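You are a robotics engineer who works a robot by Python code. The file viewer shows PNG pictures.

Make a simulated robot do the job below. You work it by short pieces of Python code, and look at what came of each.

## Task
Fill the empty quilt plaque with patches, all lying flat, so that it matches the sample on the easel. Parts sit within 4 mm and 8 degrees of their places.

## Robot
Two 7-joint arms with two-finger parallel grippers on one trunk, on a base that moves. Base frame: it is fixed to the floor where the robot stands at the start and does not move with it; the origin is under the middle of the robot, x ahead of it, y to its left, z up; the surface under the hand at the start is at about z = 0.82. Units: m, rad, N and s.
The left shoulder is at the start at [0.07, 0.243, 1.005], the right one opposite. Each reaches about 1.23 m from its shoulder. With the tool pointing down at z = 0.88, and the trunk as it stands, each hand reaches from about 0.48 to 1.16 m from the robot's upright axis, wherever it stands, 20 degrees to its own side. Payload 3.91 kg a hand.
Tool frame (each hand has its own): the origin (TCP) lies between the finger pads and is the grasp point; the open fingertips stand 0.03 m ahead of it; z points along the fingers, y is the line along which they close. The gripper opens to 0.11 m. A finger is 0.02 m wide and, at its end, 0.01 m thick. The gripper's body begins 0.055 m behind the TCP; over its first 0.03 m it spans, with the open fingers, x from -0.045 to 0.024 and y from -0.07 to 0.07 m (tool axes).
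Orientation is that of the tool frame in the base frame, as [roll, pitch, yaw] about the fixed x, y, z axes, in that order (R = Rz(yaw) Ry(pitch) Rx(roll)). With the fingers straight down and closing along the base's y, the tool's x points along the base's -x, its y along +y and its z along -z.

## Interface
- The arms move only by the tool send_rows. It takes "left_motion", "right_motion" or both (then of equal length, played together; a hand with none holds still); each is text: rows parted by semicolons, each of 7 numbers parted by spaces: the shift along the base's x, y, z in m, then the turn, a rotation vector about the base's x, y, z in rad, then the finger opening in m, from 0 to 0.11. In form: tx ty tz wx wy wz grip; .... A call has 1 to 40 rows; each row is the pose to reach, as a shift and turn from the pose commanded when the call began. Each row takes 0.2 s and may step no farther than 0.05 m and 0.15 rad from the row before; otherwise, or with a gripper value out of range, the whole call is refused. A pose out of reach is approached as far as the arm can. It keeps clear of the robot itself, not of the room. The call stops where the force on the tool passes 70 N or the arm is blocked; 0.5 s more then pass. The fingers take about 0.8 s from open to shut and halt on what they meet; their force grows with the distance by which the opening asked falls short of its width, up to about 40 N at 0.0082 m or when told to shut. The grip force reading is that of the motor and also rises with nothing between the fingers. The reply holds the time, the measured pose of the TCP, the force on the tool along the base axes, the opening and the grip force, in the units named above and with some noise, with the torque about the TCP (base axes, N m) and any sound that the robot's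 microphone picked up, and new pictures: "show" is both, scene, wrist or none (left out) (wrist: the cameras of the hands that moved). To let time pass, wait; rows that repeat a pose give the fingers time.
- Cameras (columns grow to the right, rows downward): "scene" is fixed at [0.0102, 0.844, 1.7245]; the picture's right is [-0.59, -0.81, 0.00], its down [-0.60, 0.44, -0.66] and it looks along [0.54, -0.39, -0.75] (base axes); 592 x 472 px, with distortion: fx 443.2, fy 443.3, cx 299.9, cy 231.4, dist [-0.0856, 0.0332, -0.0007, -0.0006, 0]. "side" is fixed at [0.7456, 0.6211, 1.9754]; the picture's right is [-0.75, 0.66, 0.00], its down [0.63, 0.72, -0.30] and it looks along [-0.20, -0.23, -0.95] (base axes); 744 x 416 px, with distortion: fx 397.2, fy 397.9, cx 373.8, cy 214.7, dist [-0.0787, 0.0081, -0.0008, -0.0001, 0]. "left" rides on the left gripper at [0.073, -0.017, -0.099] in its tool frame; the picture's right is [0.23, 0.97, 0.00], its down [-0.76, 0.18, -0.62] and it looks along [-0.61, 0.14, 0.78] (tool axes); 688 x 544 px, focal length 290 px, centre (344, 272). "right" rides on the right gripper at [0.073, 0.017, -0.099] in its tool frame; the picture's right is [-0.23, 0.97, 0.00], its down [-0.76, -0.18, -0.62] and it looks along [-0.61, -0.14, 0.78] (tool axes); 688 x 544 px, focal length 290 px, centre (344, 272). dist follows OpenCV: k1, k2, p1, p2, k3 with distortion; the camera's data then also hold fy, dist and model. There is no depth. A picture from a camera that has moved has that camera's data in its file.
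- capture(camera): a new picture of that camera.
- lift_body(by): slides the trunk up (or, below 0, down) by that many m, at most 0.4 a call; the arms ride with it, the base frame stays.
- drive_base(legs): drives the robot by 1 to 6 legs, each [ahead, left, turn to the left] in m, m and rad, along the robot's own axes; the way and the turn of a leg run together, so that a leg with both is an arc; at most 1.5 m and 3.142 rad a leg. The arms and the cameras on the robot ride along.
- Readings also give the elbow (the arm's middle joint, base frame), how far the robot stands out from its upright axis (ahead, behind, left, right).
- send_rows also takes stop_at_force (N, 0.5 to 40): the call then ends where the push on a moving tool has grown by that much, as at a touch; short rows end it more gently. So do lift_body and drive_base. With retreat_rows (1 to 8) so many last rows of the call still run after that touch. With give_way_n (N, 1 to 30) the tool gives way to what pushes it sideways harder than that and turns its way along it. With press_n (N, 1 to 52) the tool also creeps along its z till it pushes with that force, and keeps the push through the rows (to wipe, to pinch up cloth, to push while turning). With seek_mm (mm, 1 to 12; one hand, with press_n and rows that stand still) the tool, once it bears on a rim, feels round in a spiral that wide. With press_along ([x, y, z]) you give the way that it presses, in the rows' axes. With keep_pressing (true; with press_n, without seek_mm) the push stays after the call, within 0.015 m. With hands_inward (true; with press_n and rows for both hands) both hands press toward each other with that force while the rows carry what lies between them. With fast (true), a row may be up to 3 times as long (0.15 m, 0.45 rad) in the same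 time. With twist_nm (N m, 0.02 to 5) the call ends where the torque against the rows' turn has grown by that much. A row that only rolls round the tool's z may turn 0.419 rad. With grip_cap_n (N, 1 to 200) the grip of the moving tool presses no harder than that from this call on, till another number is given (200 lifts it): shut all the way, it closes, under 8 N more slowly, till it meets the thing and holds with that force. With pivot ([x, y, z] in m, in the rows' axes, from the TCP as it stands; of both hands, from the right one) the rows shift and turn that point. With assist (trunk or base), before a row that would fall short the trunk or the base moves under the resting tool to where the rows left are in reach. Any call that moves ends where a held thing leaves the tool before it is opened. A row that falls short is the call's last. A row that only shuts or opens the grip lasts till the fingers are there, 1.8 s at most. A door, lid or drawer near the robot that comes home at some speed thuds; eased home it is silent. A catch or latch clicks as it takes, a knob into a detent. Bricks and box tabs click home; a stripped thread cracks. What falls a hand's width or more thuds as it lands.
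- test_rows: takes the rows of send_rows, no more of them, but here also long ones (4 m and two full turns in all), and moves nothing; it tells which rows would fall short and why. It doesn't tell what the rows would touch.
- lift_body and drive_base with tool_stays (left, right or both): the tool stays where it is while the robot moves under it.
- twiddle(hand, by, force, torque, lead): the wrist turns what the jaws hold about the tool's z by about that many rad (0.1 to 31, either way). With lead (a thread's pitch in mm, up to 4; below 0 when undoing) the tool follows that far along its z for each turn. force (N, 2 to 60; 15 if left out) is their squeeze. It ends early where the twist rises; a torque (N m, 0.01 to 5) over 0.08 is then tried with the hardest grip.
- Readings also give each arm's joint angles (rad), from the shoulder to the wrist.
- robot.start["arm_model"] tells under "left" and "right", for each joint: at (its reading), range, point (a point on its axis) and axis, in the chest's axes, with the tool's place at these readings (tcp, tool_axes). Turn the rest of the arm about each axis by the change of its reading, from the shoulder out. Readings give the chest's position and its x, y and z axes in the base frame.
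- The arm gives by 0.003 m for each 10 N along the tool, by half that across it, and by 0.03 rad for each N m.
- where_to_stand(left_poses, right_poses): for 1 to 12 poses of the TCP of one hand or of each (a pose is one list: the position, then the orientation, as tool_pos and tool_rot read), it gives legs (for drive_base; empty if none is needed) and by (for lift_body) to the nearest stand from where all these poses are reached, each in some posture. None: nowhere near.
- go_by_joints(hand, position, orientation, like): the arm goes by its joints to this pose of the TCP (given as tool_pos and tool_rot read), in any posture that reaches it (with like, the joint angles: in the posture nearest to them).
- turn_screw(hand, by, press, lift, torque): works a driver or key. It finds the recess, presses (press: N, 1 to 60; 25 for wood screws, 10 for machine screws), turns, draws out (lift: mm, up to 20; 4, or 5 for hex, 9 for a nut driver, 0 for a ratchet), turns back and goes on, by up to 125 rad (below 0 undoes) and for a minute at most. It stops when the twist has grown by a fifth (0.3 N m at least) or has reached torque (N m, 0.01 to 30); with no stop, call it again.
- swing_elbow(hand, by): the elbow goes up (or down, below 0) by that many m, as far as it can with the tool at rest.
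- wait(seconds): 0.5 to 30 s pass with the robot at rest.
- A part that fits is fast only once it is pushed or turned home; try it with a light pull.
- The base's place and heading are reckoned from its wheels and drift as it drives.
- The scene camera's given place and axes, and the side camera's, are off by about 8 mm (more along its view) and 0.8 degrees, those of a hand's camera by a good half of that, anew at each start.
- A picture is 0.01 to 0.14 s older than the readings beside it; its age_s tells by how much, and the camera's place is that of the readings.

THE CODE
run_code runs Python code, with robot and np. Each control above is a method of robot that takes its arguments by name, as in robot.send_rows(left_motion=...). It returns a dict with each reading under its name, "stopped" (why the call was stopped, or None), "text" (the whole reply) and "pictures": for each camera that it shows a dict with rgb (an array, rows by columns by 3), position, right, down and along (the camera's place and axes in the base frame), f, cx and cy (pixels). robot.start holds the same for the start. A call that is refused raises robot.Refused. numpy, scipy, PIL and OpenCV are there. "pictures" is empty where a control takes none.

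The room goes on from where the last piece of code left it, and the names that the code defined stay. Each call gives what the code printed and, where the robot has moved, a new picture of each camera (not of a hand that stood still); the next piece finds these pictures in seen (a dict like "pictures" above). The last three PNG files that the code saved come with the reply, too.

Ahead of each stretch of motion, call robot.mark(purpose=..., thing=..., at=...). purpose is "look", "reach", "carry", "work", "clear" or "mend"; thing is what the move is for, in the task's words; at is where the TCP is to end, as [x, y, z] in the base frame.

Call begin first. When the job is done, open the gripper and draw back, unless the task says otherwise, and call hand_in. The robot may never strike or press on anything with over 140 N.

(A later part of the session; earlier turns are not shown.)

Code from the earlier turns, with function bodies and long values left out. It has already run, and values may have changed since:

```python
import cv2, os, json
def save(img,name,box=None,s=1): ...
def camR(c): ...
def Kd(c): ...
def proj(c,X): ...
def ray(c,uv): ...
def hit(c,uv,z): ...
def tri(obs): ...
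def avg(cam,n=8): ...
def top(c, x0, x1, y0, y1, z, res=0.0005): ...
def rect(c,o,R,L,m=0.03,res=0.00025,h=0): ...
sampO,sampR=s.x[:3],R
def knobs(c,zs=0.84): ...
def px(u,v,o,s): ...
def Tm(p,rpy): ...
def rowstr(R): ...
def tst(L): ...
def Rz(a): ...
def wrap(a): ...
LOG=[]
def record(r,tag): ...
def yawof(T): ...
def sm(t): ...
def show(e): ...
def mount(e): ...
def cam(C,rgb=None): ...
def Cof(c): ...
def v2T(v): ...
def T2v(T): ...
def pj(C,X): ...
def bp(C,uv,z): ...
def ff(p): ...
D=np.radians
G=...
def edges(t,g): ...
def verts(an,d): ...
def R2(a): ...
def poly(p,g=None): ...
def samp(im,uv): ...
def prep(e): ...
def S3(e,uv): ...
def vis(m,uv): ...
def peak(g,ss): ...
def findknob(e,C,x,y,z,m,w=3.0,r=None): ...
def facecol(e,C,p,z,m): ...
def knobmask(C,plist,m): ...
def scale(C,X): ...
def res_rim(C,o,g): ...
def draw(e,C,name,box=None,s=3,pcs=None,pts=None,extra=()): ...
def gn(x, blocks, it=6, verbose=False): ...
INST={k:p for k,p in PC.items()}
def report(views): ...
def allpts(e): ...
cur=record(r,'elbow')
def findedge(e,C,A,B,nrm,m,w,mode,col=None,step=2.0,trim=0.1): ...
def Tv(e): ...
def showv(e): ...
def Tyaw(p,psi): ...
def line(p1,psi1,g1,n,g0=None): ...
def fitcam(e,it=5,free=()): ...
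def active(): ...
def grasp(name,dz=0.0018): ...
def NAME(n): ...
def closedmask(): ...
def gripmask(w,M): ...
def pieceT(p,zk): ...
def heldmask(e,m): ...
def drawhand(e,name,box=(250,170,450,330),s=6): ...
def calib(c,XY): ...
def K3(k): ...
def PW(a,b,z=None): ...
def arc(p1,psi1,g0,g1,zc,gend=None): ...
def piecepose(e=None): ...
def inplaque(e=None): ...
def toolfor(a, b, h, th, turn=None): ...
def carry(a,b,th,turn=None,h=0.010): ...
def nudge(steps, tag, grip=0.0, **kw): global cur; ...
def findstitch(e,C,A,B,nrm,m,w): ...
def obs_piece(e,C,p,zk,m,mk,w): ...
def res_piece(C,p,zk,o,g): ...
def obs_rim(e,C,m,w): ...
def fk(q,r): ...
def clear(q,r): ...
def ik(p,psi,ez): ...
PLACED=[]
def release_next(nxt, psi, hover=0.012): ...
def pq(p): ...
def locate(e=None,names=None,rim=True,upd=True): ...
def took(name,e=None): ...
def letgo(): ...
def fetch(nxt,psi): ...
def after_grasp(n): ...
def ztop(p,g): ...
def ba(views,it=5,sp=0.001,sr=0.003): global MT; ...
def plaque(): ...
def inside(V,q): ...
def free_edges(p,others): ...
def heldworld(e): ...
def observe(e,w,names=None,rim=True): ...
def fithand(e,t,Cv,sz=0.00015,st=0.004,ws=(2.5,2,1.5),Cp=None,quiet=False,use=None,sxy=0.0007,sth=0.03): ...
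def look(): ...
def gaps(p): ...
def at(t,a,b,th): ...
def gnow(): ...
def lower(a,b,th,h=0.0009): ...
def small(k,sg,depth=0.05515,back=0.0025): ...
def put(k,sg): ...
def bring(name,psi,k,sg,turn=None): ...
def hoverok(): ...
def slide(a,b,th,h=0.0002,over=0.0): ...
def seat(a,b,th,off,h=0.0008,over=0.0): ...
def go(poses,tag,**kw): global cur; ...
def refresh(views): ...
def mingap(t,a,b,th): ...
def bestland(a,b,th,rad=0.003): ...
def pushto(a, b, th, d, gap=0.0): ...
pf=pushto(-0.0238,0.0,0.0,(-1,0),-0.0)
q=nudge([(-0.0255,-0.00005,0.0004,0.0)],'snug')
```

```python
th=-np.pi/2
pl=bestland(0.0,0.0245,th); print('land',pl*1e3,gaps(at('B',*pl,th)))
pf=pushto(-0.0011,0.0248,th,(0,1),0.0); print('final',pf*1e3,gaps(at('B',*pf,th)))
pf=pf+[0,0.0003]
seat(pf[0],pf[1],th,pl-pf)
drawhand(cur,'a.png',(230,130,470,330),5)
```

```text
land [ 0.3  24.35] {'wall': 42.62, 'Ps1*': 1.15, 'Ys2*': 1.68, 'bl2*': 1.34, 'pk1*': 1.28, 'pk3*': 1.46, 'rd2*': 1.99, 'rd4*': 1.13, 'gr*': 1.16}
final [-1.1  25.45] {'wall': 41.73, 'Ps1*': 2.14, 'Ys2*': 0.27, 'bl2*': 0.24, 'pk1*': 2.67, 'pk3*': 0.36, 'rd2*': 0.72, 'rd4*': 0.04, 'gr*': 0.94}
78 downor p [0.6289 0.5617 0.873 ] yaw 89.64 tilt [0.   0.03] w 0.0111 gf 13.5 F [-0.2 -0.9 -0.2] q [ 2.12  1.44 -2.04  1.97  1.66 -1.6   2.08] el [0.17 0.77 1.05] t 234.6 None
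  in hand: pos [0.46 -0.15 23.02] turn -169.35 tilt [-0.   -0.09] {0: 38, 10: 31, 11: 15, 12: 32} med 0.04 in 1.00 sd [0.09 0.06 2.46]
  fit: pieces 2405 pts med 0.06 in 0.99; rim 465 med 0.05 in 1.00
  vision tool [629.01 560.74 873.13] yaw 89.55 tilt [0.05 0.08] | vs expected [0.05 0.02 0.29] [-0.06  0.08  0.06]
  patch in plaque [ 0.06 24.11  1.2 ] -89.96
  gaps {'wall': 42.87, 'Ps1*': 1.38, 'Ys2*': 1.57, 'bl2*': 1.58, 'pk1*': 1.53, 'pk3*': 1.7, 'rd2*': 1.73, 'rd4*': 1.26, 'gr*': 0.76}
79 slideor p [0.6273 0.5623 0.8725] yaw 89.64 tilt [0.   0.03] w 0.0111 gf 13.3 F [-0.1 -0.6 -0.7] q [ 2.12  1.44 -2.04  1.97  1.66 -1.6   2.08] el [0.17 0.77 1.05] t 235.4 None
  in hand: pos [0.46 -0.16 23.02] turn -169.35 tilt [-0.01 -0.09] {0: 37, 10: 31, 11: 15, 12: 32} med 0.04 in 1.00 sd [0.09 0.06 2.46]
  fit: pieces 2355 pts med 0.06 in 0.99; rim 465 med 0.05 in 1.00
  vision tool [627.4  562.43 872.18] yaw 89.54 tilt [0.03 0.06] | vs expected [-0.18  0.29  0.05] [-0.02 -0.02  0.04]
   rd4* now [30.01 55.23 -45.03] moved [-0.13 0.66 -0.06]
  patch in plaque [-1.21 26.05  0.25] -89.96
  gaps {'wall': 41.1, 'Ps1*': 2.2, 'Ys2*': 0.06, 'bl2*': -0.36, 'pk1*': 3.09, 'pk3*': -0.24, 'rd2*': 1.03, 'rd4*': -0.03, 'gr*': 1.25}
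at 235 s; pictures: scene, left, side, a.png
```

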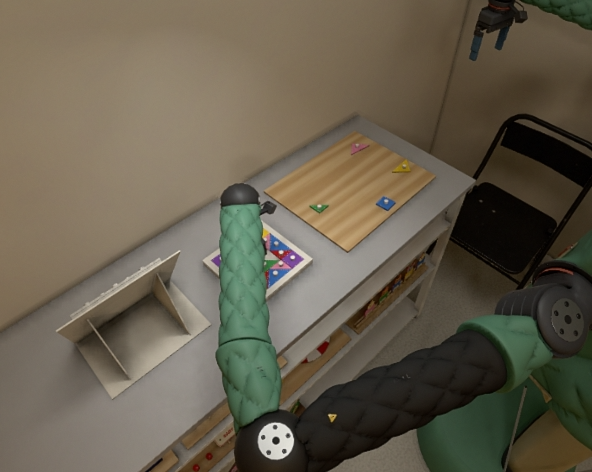

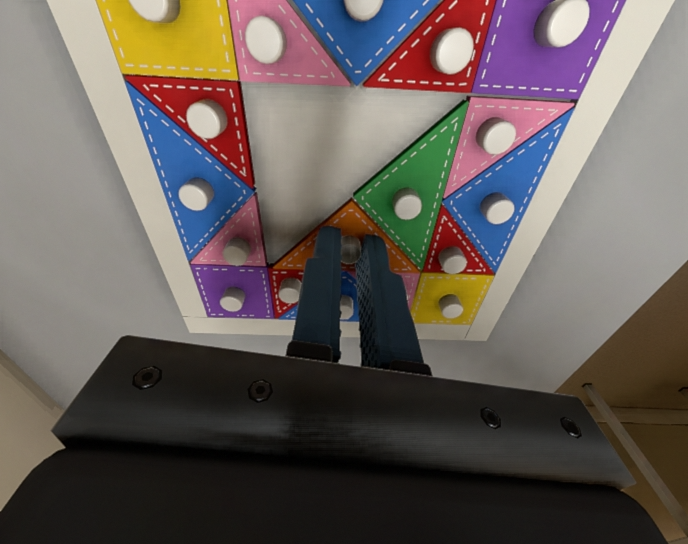

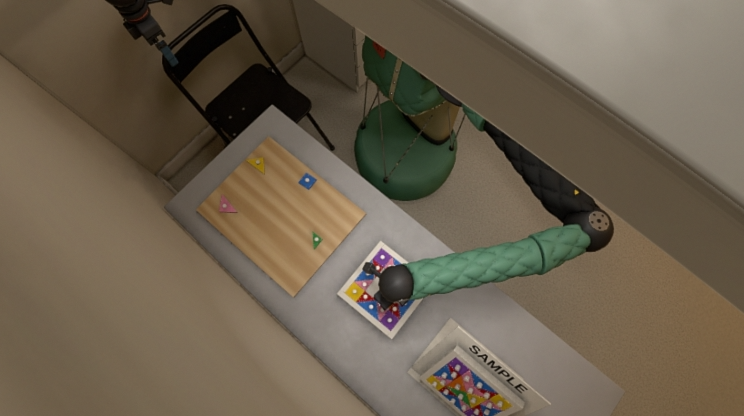

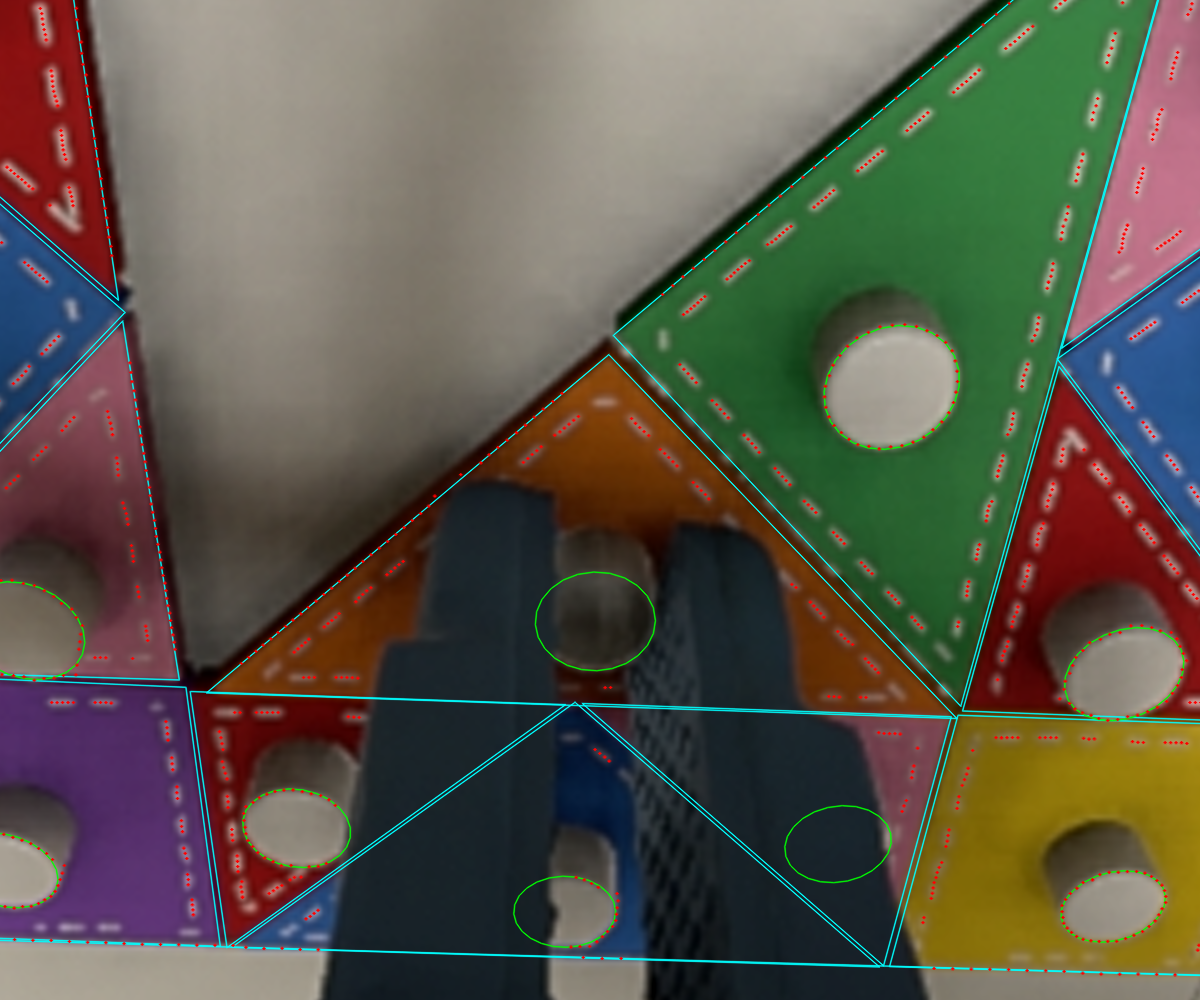

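```python
fetch('yl',D(58))
carry(0.0,-0.0238,np.pi/2,D(-92)); gnow(); plaque()
drawhand(cur,'a.png',(170,60,560,350),4)
```

```text
80 graspyl p [ 0.6789 -0.0284  0.8641] yaw 58.30 tilt [-0.13 -0.1 ] w 0.0104 gf 18.5 F [1.1 0.2 0.7] q [ 1.95  0.44 -1.91  1.92  1.84 -1.3   2.4 ] el [0.54 0.45 1.18] t 243.1 None
  fit: pieces 59 pts med 0.08 in 1.00; rim 0 med 0.00 in 0.00
  vision tool [678.02 -27.8  864.34] yaw 58.34 tilt [-0.1 -0.1] | vs expected [-0.54 -0.16 -0.06] [-0.1  -0.1   0.34]
  in hand: pos [-1.49 -0.20 23.25] turn 133.96 tilt [-0.06 -0.13] {0: 40, 1: 18, 10: 51, 11: 23} med 0.05 in 0.99 sd [0.1  0.1  2.62]
81 overyl p [0.6366 0.5138 0.8814] yaw -33.95 tilt [-0.11  0.  ] w 0.0104 gf 18.4 F [-0.3  0.  -0.5] q [ 2.    1.38 -1.91  2.    1.68 -1.61  0.01] el [0.2  0.76 1.05] t 248.0 None
  in hand: pos [-1.58 -0.23 23.23] turn 133.99 tilt [-0.07 -0.12] {0: 40, 1: 21, 10: 49, 11: 29} med 0.08 in 0.95 sd [0.09 0.09 2.65]
  fit: pieces 2407 pts med 0.06 in 0.99; rim 507 med 0.06 in 1.00
  vision tool [637.41 514.33 881.54] yaw -33.93 tilt [-0.18  0.04] | vs expected [ 1.02  0.2  -0.62] [-0.18  0.04 -0.12]
  patch in plaque [  1.05 -23.93   9.4 ] 89.90
  gaps {'wall': 41.9, 'Ys1*': 1.71, 'Ps2*': 2.39, 'bl1*': 1.7, 'rd1*': 1.75, 'rd3*': 0.82, 'pk2*': 1.44, 'pk4*': 2.76, 'gr*': 1.56, 'or*': 2.63}
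Ys1* [63.54 -63.65 -0.12]  Ps1* [63.36 63.22 -0.48]  Ys2* [-63.46 63.51 0.04]  Ps2* [-63.53 -63.59 -0.02]  bl4* [67.24 -0.18 179.96]  bl3* [-67.19 0.39 -0.00]  bl1* [-0.19 -67.06 89.91]  bl2* [-0.10 67.17 -90.06]  pk1* [55.08 29.77 135.40]  rd1* [-30.66 -54.84 134.97]  rd3* [55.31 -30.49 -135.13]  pk2* [30.47 -54.70 45.44]  pk3* [-30.01 55.08 -134.94]  rd2* [-55.17 30.28 44.81]  pk4* [-55.14 -29.75 -45.18]  rd4* [29.98 55.15 -44.94]  gr* [-25.74 0.05 -0.18]  or* [-1.24 26.01 -89.92]
at 248 s; pictures: scene, left, side, a.png
```

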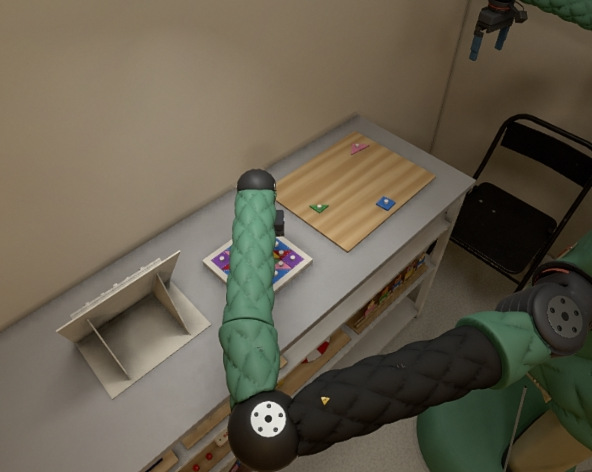

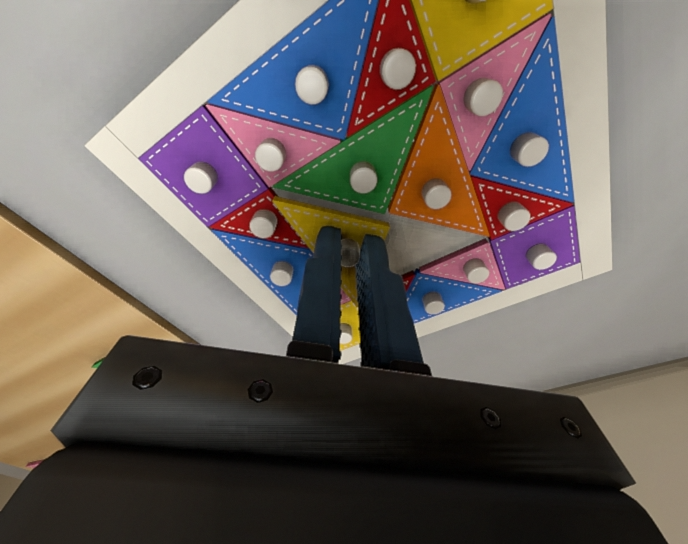

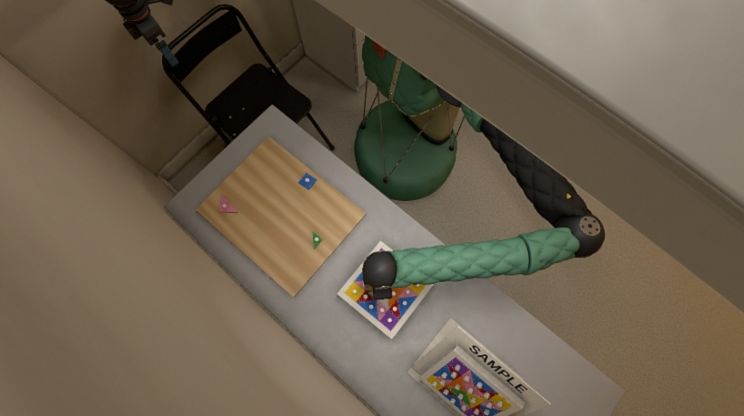

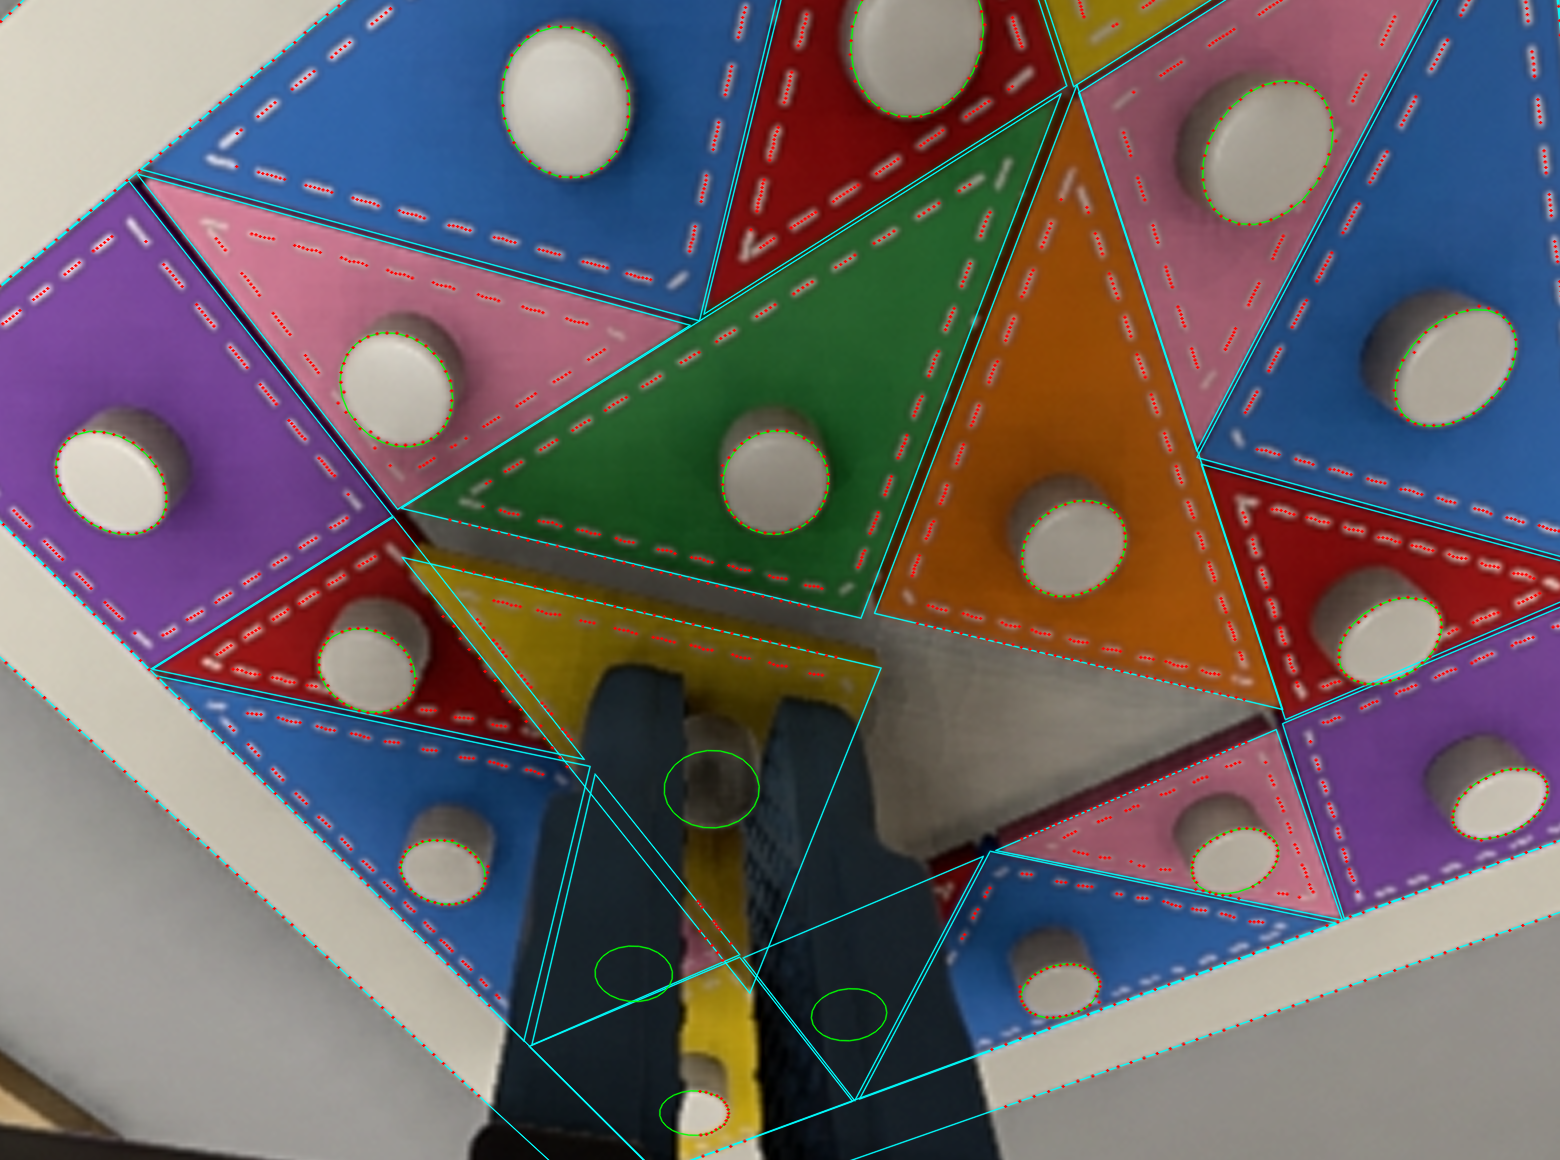

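```python
th=np.pi/2
pl=bestland(0.0,-0.0243,th); print('land',pl*1e3,gaps(at('B',*pl,th)))
pf=pushto(-0.0011,-0.0246,th,(0,-1),0.0); print('final',pf*1e3,gaps(at('B',*pf,th)))
pf=pf+[0,-0.0004]
seat(pf[0],pf[1],th,pl-pf)
drawhand(cur,'a.png',(230,130,470,330),5)
```

```text
land [  0.45 -24.15] {'wall': 42.47, 'Ys1*': 1.56, 'Ps2*': 1.82, 'bl1*': 1.48, 'rd1*': 1.51, 'rd3*': 1.39, 'pk2*': 1.29, 'pk4*': 2.19, 'gr*': 1.27, 'or*': 2.33}
final [ -1.1  -25.45] {'wall': 41.73, 'Ys1*': 2.52, 'Ps2*': 0.27, 'bl1*': 0.18, 'rd1*': 0.21, 'rd3*': 2.94, 'pk2*': 0.0, 'pk4*': 1.04, 'gr*': 1.09, 'or*': 2.16}
82 downyl p [0.6363 0.5134 0.8726] yaw -33.95 tilt [-0.11  0.  ] w 0.0104 gf 18.4 F [ 0.1  0.4 -0.5] q [ 1.99  1.38 -1.91  2.    1.67 -1.6   0.02] el [0.2  0.77 1.05] t 248.9 None
  in hand: pos [-1.60 -0.20 23.24] turn 134.00 tilt [-0.07 -0.12] {10: 51, 11: 32} med 0.06 in 1.00 sd [0.09 0.09 2.71]
  fit: pieces 2437 pts med 0.07 in 0.99; rim 523 med 0.06 in 1.00
  vision tool [636.88 513.59 873.54] yaw -33.93 tilt [-0.19  0.02] | vs expected [-0.33 -0.48  0.82] [-0.01 -0.02 -0.09]
  patch in plaque [  0.45 -24.55   1.4 ] 89.92
  gaps {'wall': 42.5, 'Ys1*': 1.1, 'Ps2*': 1.77, 'bl1*': 1.07, 'rd1*': 1.09, 'rd3*': 1.42, 'pk2*': 0.83, 'pk4*': 2.17, 'gr*': 1.59, 'or*': 2.64}
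83 slideyl p [0.6352 0.5125 0.8718] yaw -33.95 tilt [-0.11  0.  ] w 0.0104 gf 18.6 F [-0.2  0.4  0.9] q [ 1.99  1.39 -1.91  2.01  1.66 -1.6   0.02] el [0.2  0.77 1.05] t 249.6 None
  in hand: pos [-1.60 -0.21 23.24] turn 133.98 tilt [-0.06 -0.12] {10: 52, 11: 30} med 0.08 in 1.00 sd [0.09 0.09 2.77]
  fit: pieces 2444 pts med 0.07 in 0.99; rim 522 med 0.06 in 1.00
  vision tool [635.63 512.6  872.13] yaw -33.93 tilt [-0.17  0.01] | vs expected [ 0.04  0.56 -0.21] [ 0.02 -0.01 -0.09]
  patch in plaque [ -0.96 -25.31  -0.01] 89.89
  gaps {'wall': 41.79, 'Ys1*': 2.42, 'Ps2*': 0.47, 'bl1*': 0.31, 'rd1*': 0.33, 'rd3*': 2.83, 'pk2*': 0.06, 'pk4*': 0.96, 'gr*': 1.15, 'or*': 2.15}
at 250 s; pictures: scene, left, side, a.png
```

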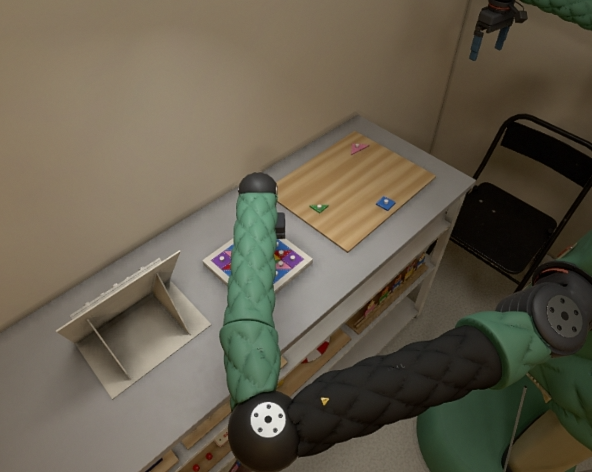

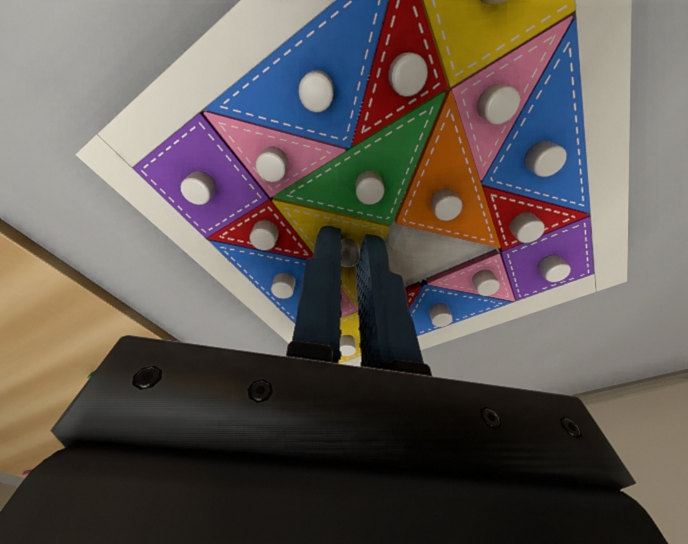

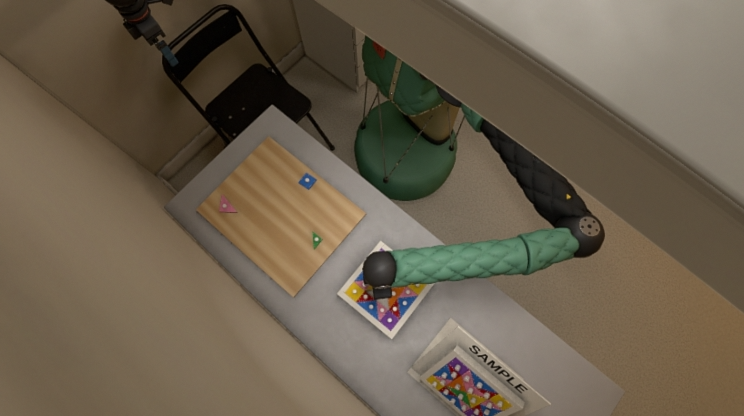

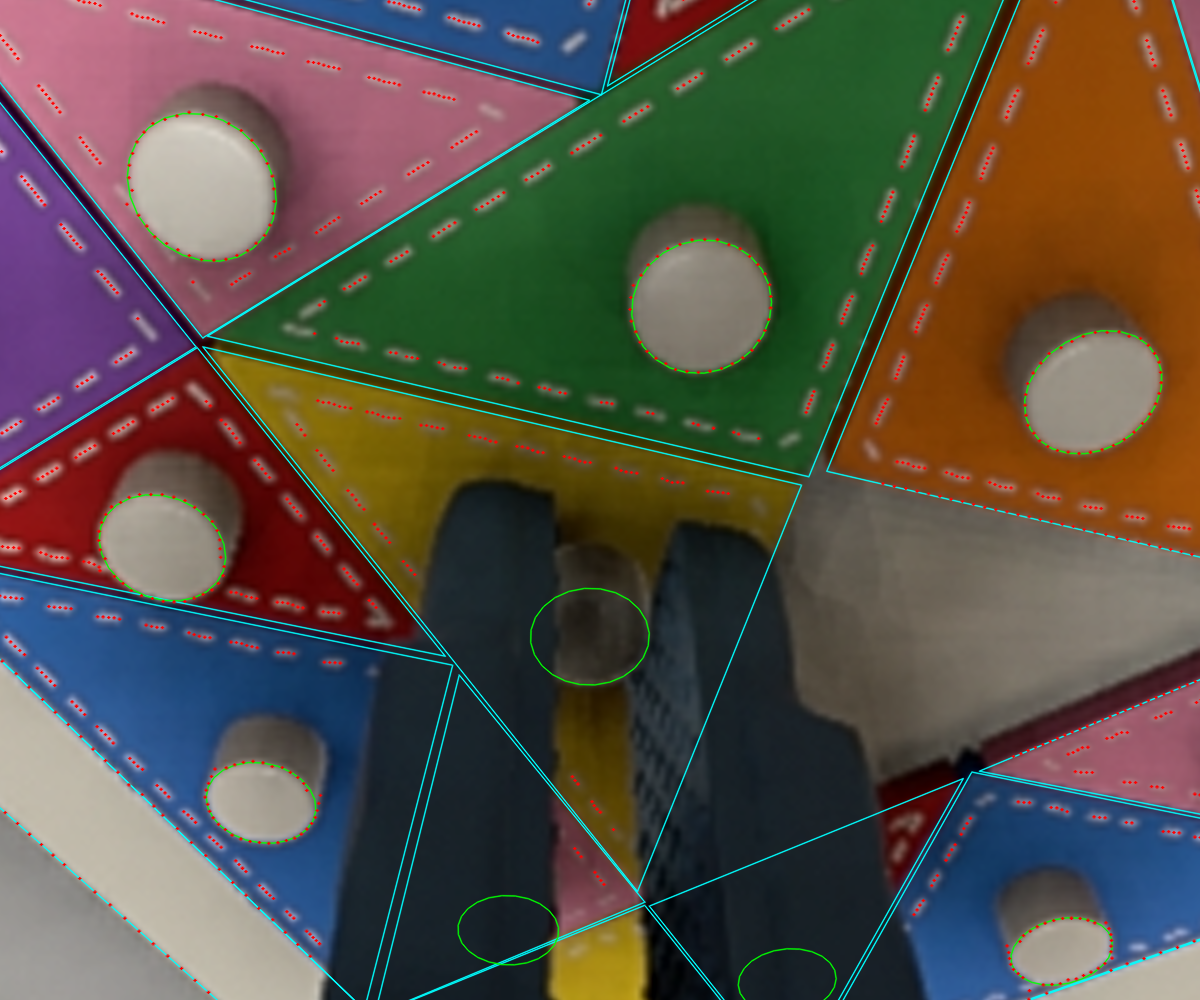

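```python
refresh([LOG[71]])
print(INST['pkB'])
fetch('pkB',D(80))
carry(0.0242,0.0005,np.pi,D(-172)); gnow(); plaque()
drawhand(cur,'a.png',(170,60,560,350),4)
```

```text
graspgr gs [ 0.03 -0.14] 0.26
graspgr pkB [ 0.4  -0.33] 0.08
{'t': 'B', 'x': np.float64(0.8440204087949351), 'y': np.float64(0.023502959934935404), 'th': np.float64(0.030861616618395746), 'where': 'tray'}
84 grasppkB p [0.8437 0.0238 0.8648] yaw 80.31 tilt [-0.09  0.17] w 0.011 gf 15.6 F [-1.4  0.2  1.7] q [ 1.91  0.42 -1.95  1.55  1.89 -1.35  2.44] el [0.55 0.43 1.16] t 257.6 None
  fit: pieces 103 pts med 0.12 in 1.00; rim 0 med 0.00 in 0.00
  vision tool [842.98  24.53 864.2 ] yaw 80.37 tilt [-0.02  0.06] | vs expected [-1.04  1.03 -0.2 ] [-0.02  0.06  0.37]
  in hand: pos [-1.50 -0.12 23.07] turn -78.67 tilt [-0.09  0.05] {0: 8, 1: 14, 2: 29, 10: 7, 11: 17, 12: 26} med 0.07 in 1.00 sd [0.08 0.12 3.86]
85 overpkB p [0.6594 0.5426 0.8827] yaw -91.19 tilt [-0.   -0.09] w 0.011 gf 15.8 F [-0.2  1.1  0.2] q [ 1.95  1.38 -1.85  1.92  1.66 -1.62 -1.05] el [0.2  0.77 1.05] t 265.3 None
  in hand: pos [-1.51 -0.21 23.05] turn -78.75 tilt [-0.13  0.05] {0: 9, 1: 13, 2: 33, 10: 8, 11: 17, 12: 30} med 0.08 in 1.00 sd [0.08 0.11 3.42]
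  fit: pieces 2467 pts med 0.07 in 0.98; rim 534 med 0.08 in 1.00
  vision tool [658.96 541.36 881.51] yaw -91.32 tilt [-0.02 -0.08] | vs expected [ 1.76 -1.45 -0.47] [-0.02 -0.08 -0.15]
   bl4* now [67.23 -0.19 -179.99] moved [0.04 0.01 0.08]
  patch in plaque [25.61 -1.24  9.55] 179.77
  gaps {'wall': 41.4, 'Ys1*': 0.24, 'Ps1*': 2.55, 'bl4*': 0.19, 'pk1*': 0.12, 'rd3*': 0.59, 'pk2*': 0.08, 'rd4*': 3.07, 'gr*': 2.76, 'or*': 3.79, 'yl*': 1.42}
Ys1* [63.54 -63.65 -0.12]  Ps1* [63.36 63.23 -0.48]  Ys2* [-63.44 63.56 -0.03]  Ps2* [-63.50 -63.56 -0.14]  bl4* [67.23 -0.19 -179.99]  bl3* [-67.13 0.42 -0.03]  bl1* [-0.22 -67.05 89.90]  bl2* [-0.07 67.18 -90.04]  pk1* [55.14 29.85 135.37]  rd1* [-30.68 -54.87 134.83]  rd3* [55.31 -30.49 -135.13]  pk2* [30.47 -54.70 45.44]  pk3* [-29.97 55.10 -134.94]  rd2* [-55.12 30.31 44.80]  pk4* [-55.11 -29.69 -45.27]  rd4* [30.04 55.18 -44.92]  gr* [-25.70 0.07 -0.23]  or* [-1.12 26.03 -89.93]  yl* [-0.96 -25.31 89.89]
at 265 s; pictures: scene, left, side, a.png
```

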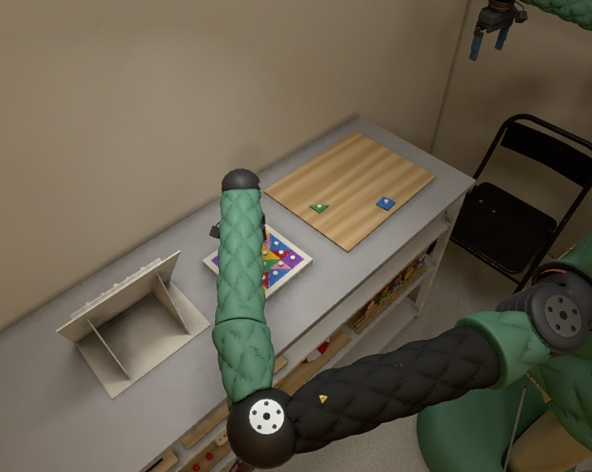

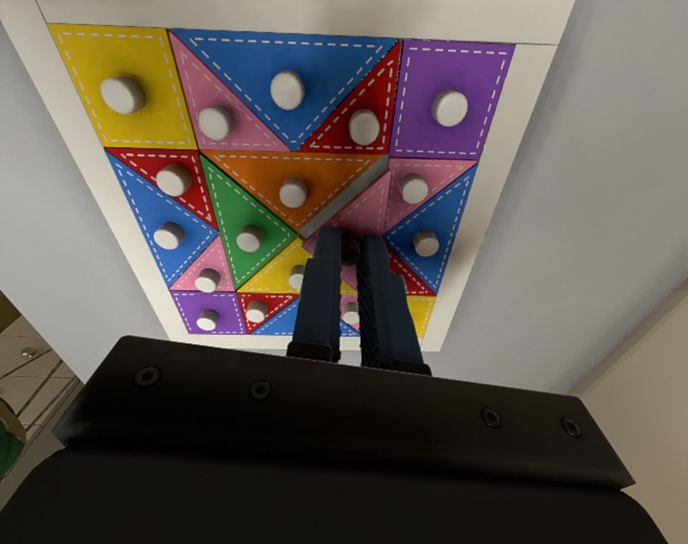

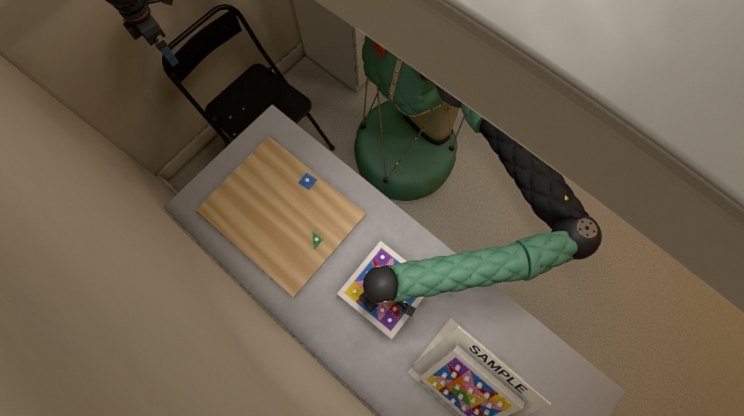

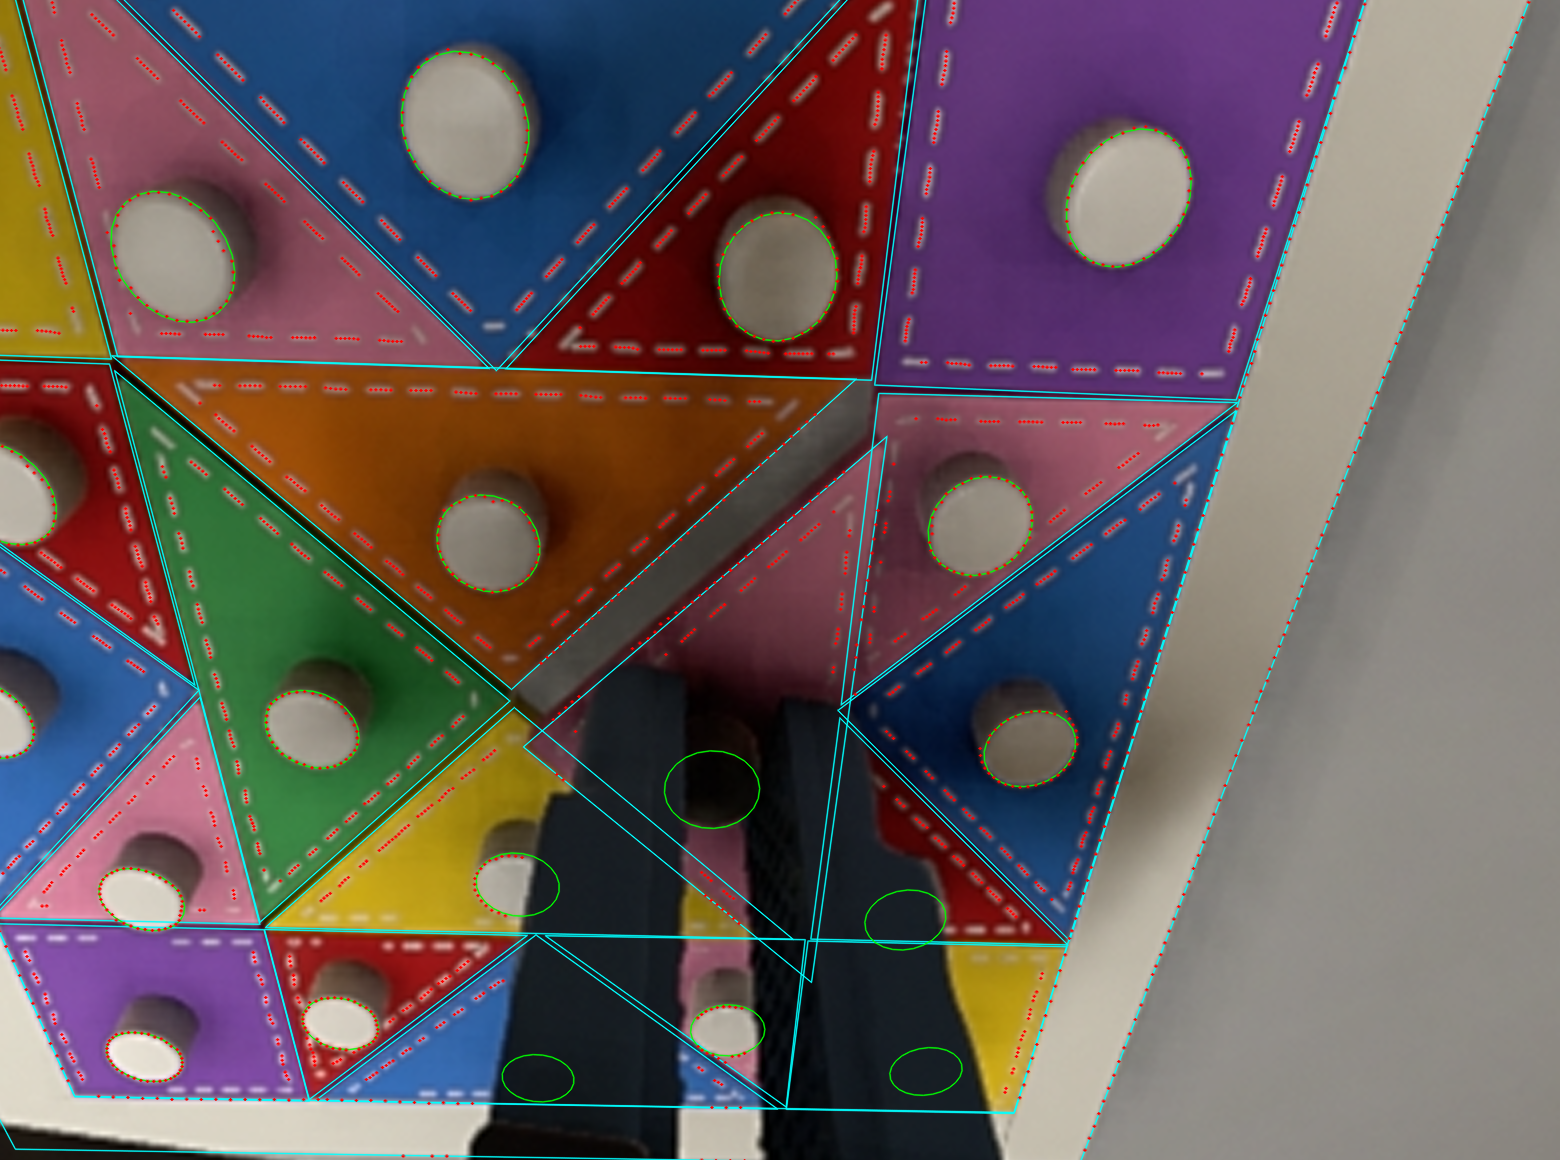

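```python
th=np.pi
pl=bestland(0.0242,0.0002,th); print('land',pl*1e3,gaps(at('B',*pl,th)))
q=lower(pl[0],pl[1],th,h=0.0003); gnow()
drawhand(cur,'a.png',(230,130,470,330),5)
```

```text
land [24.05  0.5 ] {'wall': 42.42, 'Ys1*': 1.95, 'Ps1*': 1.24, 'bl4*': 1.75, 'pk1*': 1.83, 'rd3*': 2.06, 'pk2*': 1.68, 'rd4*': 1.26, 'gr*': 1.24, 'or*': 1.53, 'yl*': 1.59}
86 downpkB p [0.6565 0.542  0.8713] yaw -91.19 tilt [-0.   -0.09] w 0.011 gf 15.9 F [ 1.6 -0.7 -0.6] q [ 1.93  1.38 -1.86  1.93  1.65 -1.61 -1.05] el [0.2  0.77 1.04] t 266.1 None
  in hand: pos [-1.54 -0.16 23.05] turn -78.64 tilt [-0.12  0.04] {10: 7, 11: 17, 12: 27} med 0.06 in 1.00 sd [0.08 0.12 4.12]
  fit: pieces 2471 pts med 0.06 in 0.98; rim 506 med 0.08 in 1.00
  vision tool [657.38 542.55 872.11] yaw -91.31 tilt [-0.02 -0.05] | vs expected [-0.36  0.26  0.01] [ 0.    0.03 -0.22]
   bl4* now [67.22 -0.19 179.97] moved [-0.02 0.00 -0.05]
   yl* now [-1.27 -25.64 89.66] moved [-0.31 -0.33 -0.23]
  patch in plaque [24.29  0.17  0.15] 179.89
  gaps {'wall': 42.78, 'Ys1*': 1.59, 'Ps1*': 1.1, 'bl4*': 1.49, 'pk1*': 1.43, 'rd3*': 1.89, 'pk2*': 1.32, 'rd4*': 1.62, 'gr*': 1.21, 'or*': 1.93, 'yl*': 1.95}
at 266 s; pictures: scene, left, side, a.png
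```

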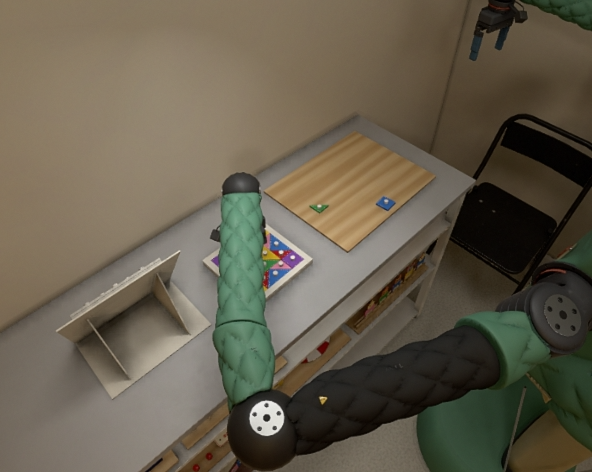

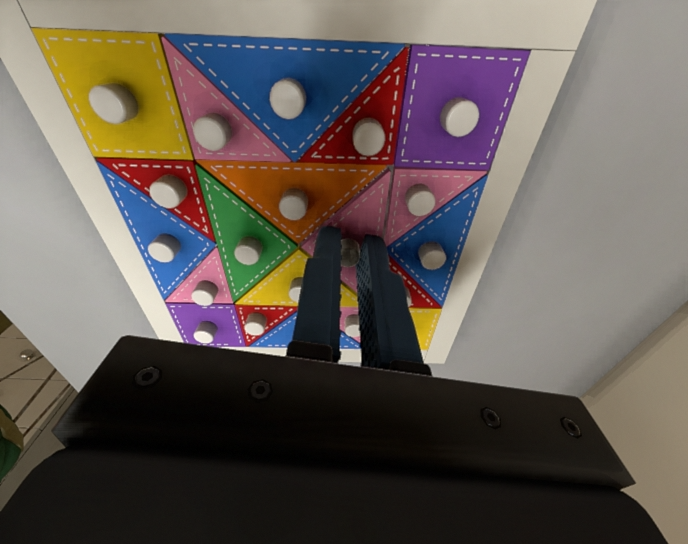

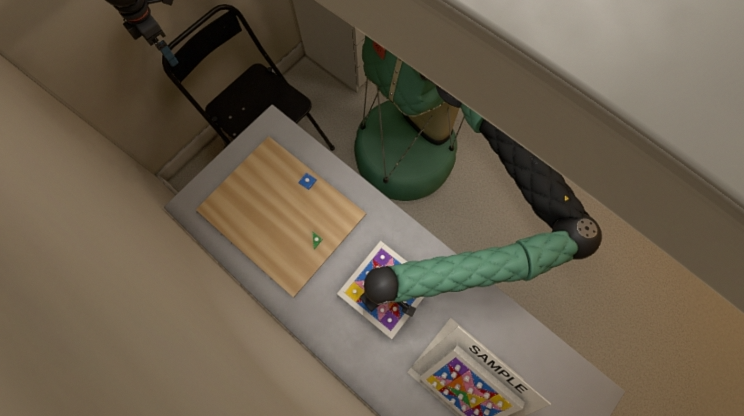

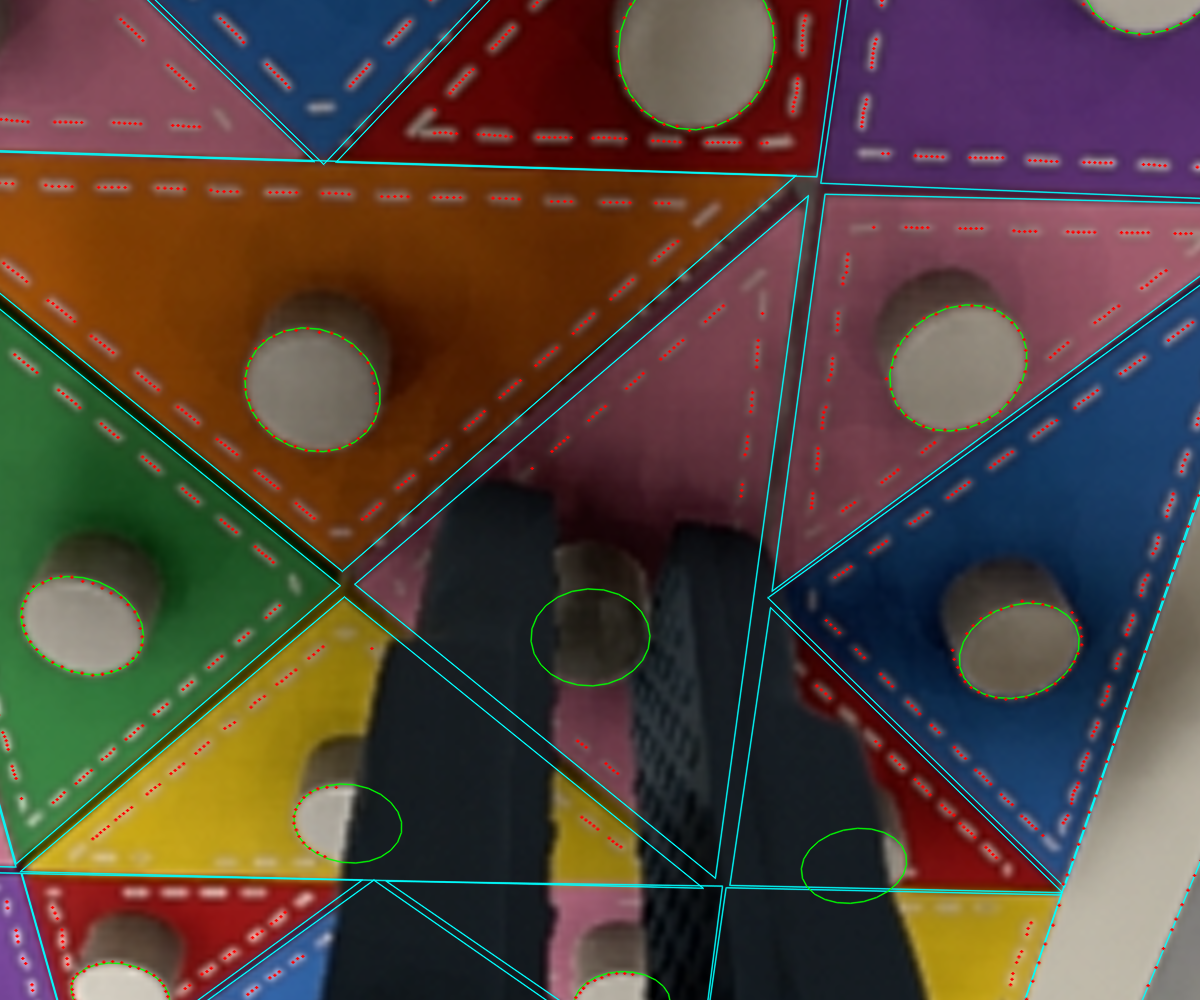

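```python
letgo()
T=Tv(cur); p0=T[:3,3]; y0=cur['psi']; p1=np.array([0.63,0.505,1.03]); n=17; L=[]
for i in range(1,n+1):
    u=np.clip((i-2)/(n-2),0,1); a=0.25; v=1/(1-a); s=0.5*v*u*u/a if u<a else (1-0.5*v*(1-u)**2/a if u>1-a else v*(u-a/2))
    z=p0[2]+0.04*sm(i/3)+(p1[2]-p0[2]-0.04)*sm(i/n)
    L.append((np.r_[p0[:2]+(p1[:2]-p0[:2])*s,z],y0*(1-s)+D(-5)*s,0.019+0.091*sm((i-3)/9)))
robot.mark(purpose='clear',thing='quilt plaque',at=[float(v) for v in p1])
go(L,'clear'); cur['c']=avg('left',6)
old=None
def locate_all(e):
    e['names']=active()
    for w,rs in((5,3),(3,1.5),(2,0.8)): observe(e,w); e['rs']=rs; fitcam(e)
    for w in(2,1.5):
        observe(e,w)
        for k,v in fitcam(e,free={k:0.001 for k in PLACED if k in e['obs']}).items(): INST[k].update(x=v[0],y=v[1],th=v[2])
locate_all(cur); showv(cur)
a=0.042; rho=a*(1-np.sqrt(.5)); rB=a*(np.sqrt(2)-1)
NOM={'Ys1*':(1.5*a,-1.5*a,0),'Ps1*':(1.5*a,1.5*a,0),'Ys2*':(-1.5*a,1.5*a,0),'Ps2*':(-1.5*a,-1.5*a,0)}
for k,(bl,pk,rd,ce) in enumerate([('bl4','pk1','rd3','pkB'),('bl2','pk3','rd4','or'),('bl3','pk4','rd2','gr'),('bl1','pk2','rd1','yl')]):
    R=R2(k*np.pi/2)
    for nm,xy,t in((bl,(2*a-rB,0),180),(pk,(a+rho,a-rho),135),(rd,(a+rho,rho-a),-135),(ce,(a-rB,0),180)): NOM[nm+'*']=(*(R@xy),D(t)+k*np.pi/2)
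for k in PLACED:
    q=pq(INST[k]); d=q-NOM[k]; o=cur['obs'].get(k,{}); rk=res_piece(cur['C'],INST[k],ztop(INST[k],G),o,G)
    print(k,'off %.2f mm %.2f deg'%(np.hypot(d[0],d[1])*1e3,np.degrees(wrap(d[2]))),len(rk),'res %.2f'%(np.median(np.abs(rk)) if len(rk) else -1))
u=np.arange(0.114,-0.114,-0.00025); A_,B_=np.meshgrid(u,u,indexing='ij')
XY=np.stack([A_,B_],-1)@R2(G['pth']).T+[G['px'],G['py']]; uv=pj(cur['C'],np.dstack([XY,np.full(A_.shape,G['zr'])])).astype(np.float32)
mine=cv2.remap(cur['c']['rgb'],uv[...,0],uv[...,1],cv2.INTER_CUBIC)
S2=avg('side',10); smp=rect(S2,sampO,sampR,0.168)
save(np.hstack([smp[:912,:912],mine[:912,:912]]),'a.png')
```

```text
87 clear p [0.6301 0.5041 1.0298] yaw -4.79 tilt [ 0.08 -0.12] w 0.1101 gf 0.1 F [-1.3  0.2 -0.5] q [ 2.14  1.33 -1.78  1.94  1.82 -1.83  0.55] el [0.21 0.76 1.09] t 270.5 None
  vision tool [ 630.44  505.19 1030.31] yaw -4.99 tilt [ 0.1  -0.14] | vs expected [0.44 0.19 0.31] [ 0.1  -0.14  0.01]
Ys1* off 0.73 mm -0.12 deg 36 res 0.09
Ps1* off 0.44 mm -0.45 deg 36 res 0.09
Ys2* off 0.71 mm -0.02 deg 36 res 0.11
Ps2* off 0.78 mm 0.01 deg 36 res 0.06
bl4* off 0.69 mm -0.03 deg 36 res 0.06
bl3* off 0.76 mm -0.05 deg 36 res 0.06
bl1* off 0.56 mm -0.10 deg 36 res 0.10
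bl2* off 0.56 mm -0.04 deg 36 res 0.05
pk1* off 0.76 mm 0.46 deg 36 res 0.07
rd1* off 1.07 mm 0.05 deg 36 res 0.17
rd3* off 1.35 mm -0.13 deg 36 res 0.14
pk2* off 0.87 mm 0.44 deg 36 res 0.11
pk3* off 0.91 mm 0.08 deg 36 res 0.10
rd2* off 1.02 mm -0.20 deg 36 res 0.09
pk4* off 0.81 mm -0.24 deg 36 res 0.16
rd4* off 0.92 mm 0.10 deg 36 res 0.11
gr* off 1.18 mm -0.21 deg 36 res 0.05
or* off 1.71 mm 0.05 deg 36 res 0.06
yl* off 1.86 mm -0.34 deg 36 res 0.08
pkB* off 0.49 mm -0.11 deg 36 res 0.09
at 270 s; pictures: scene, left, side, a.png
```

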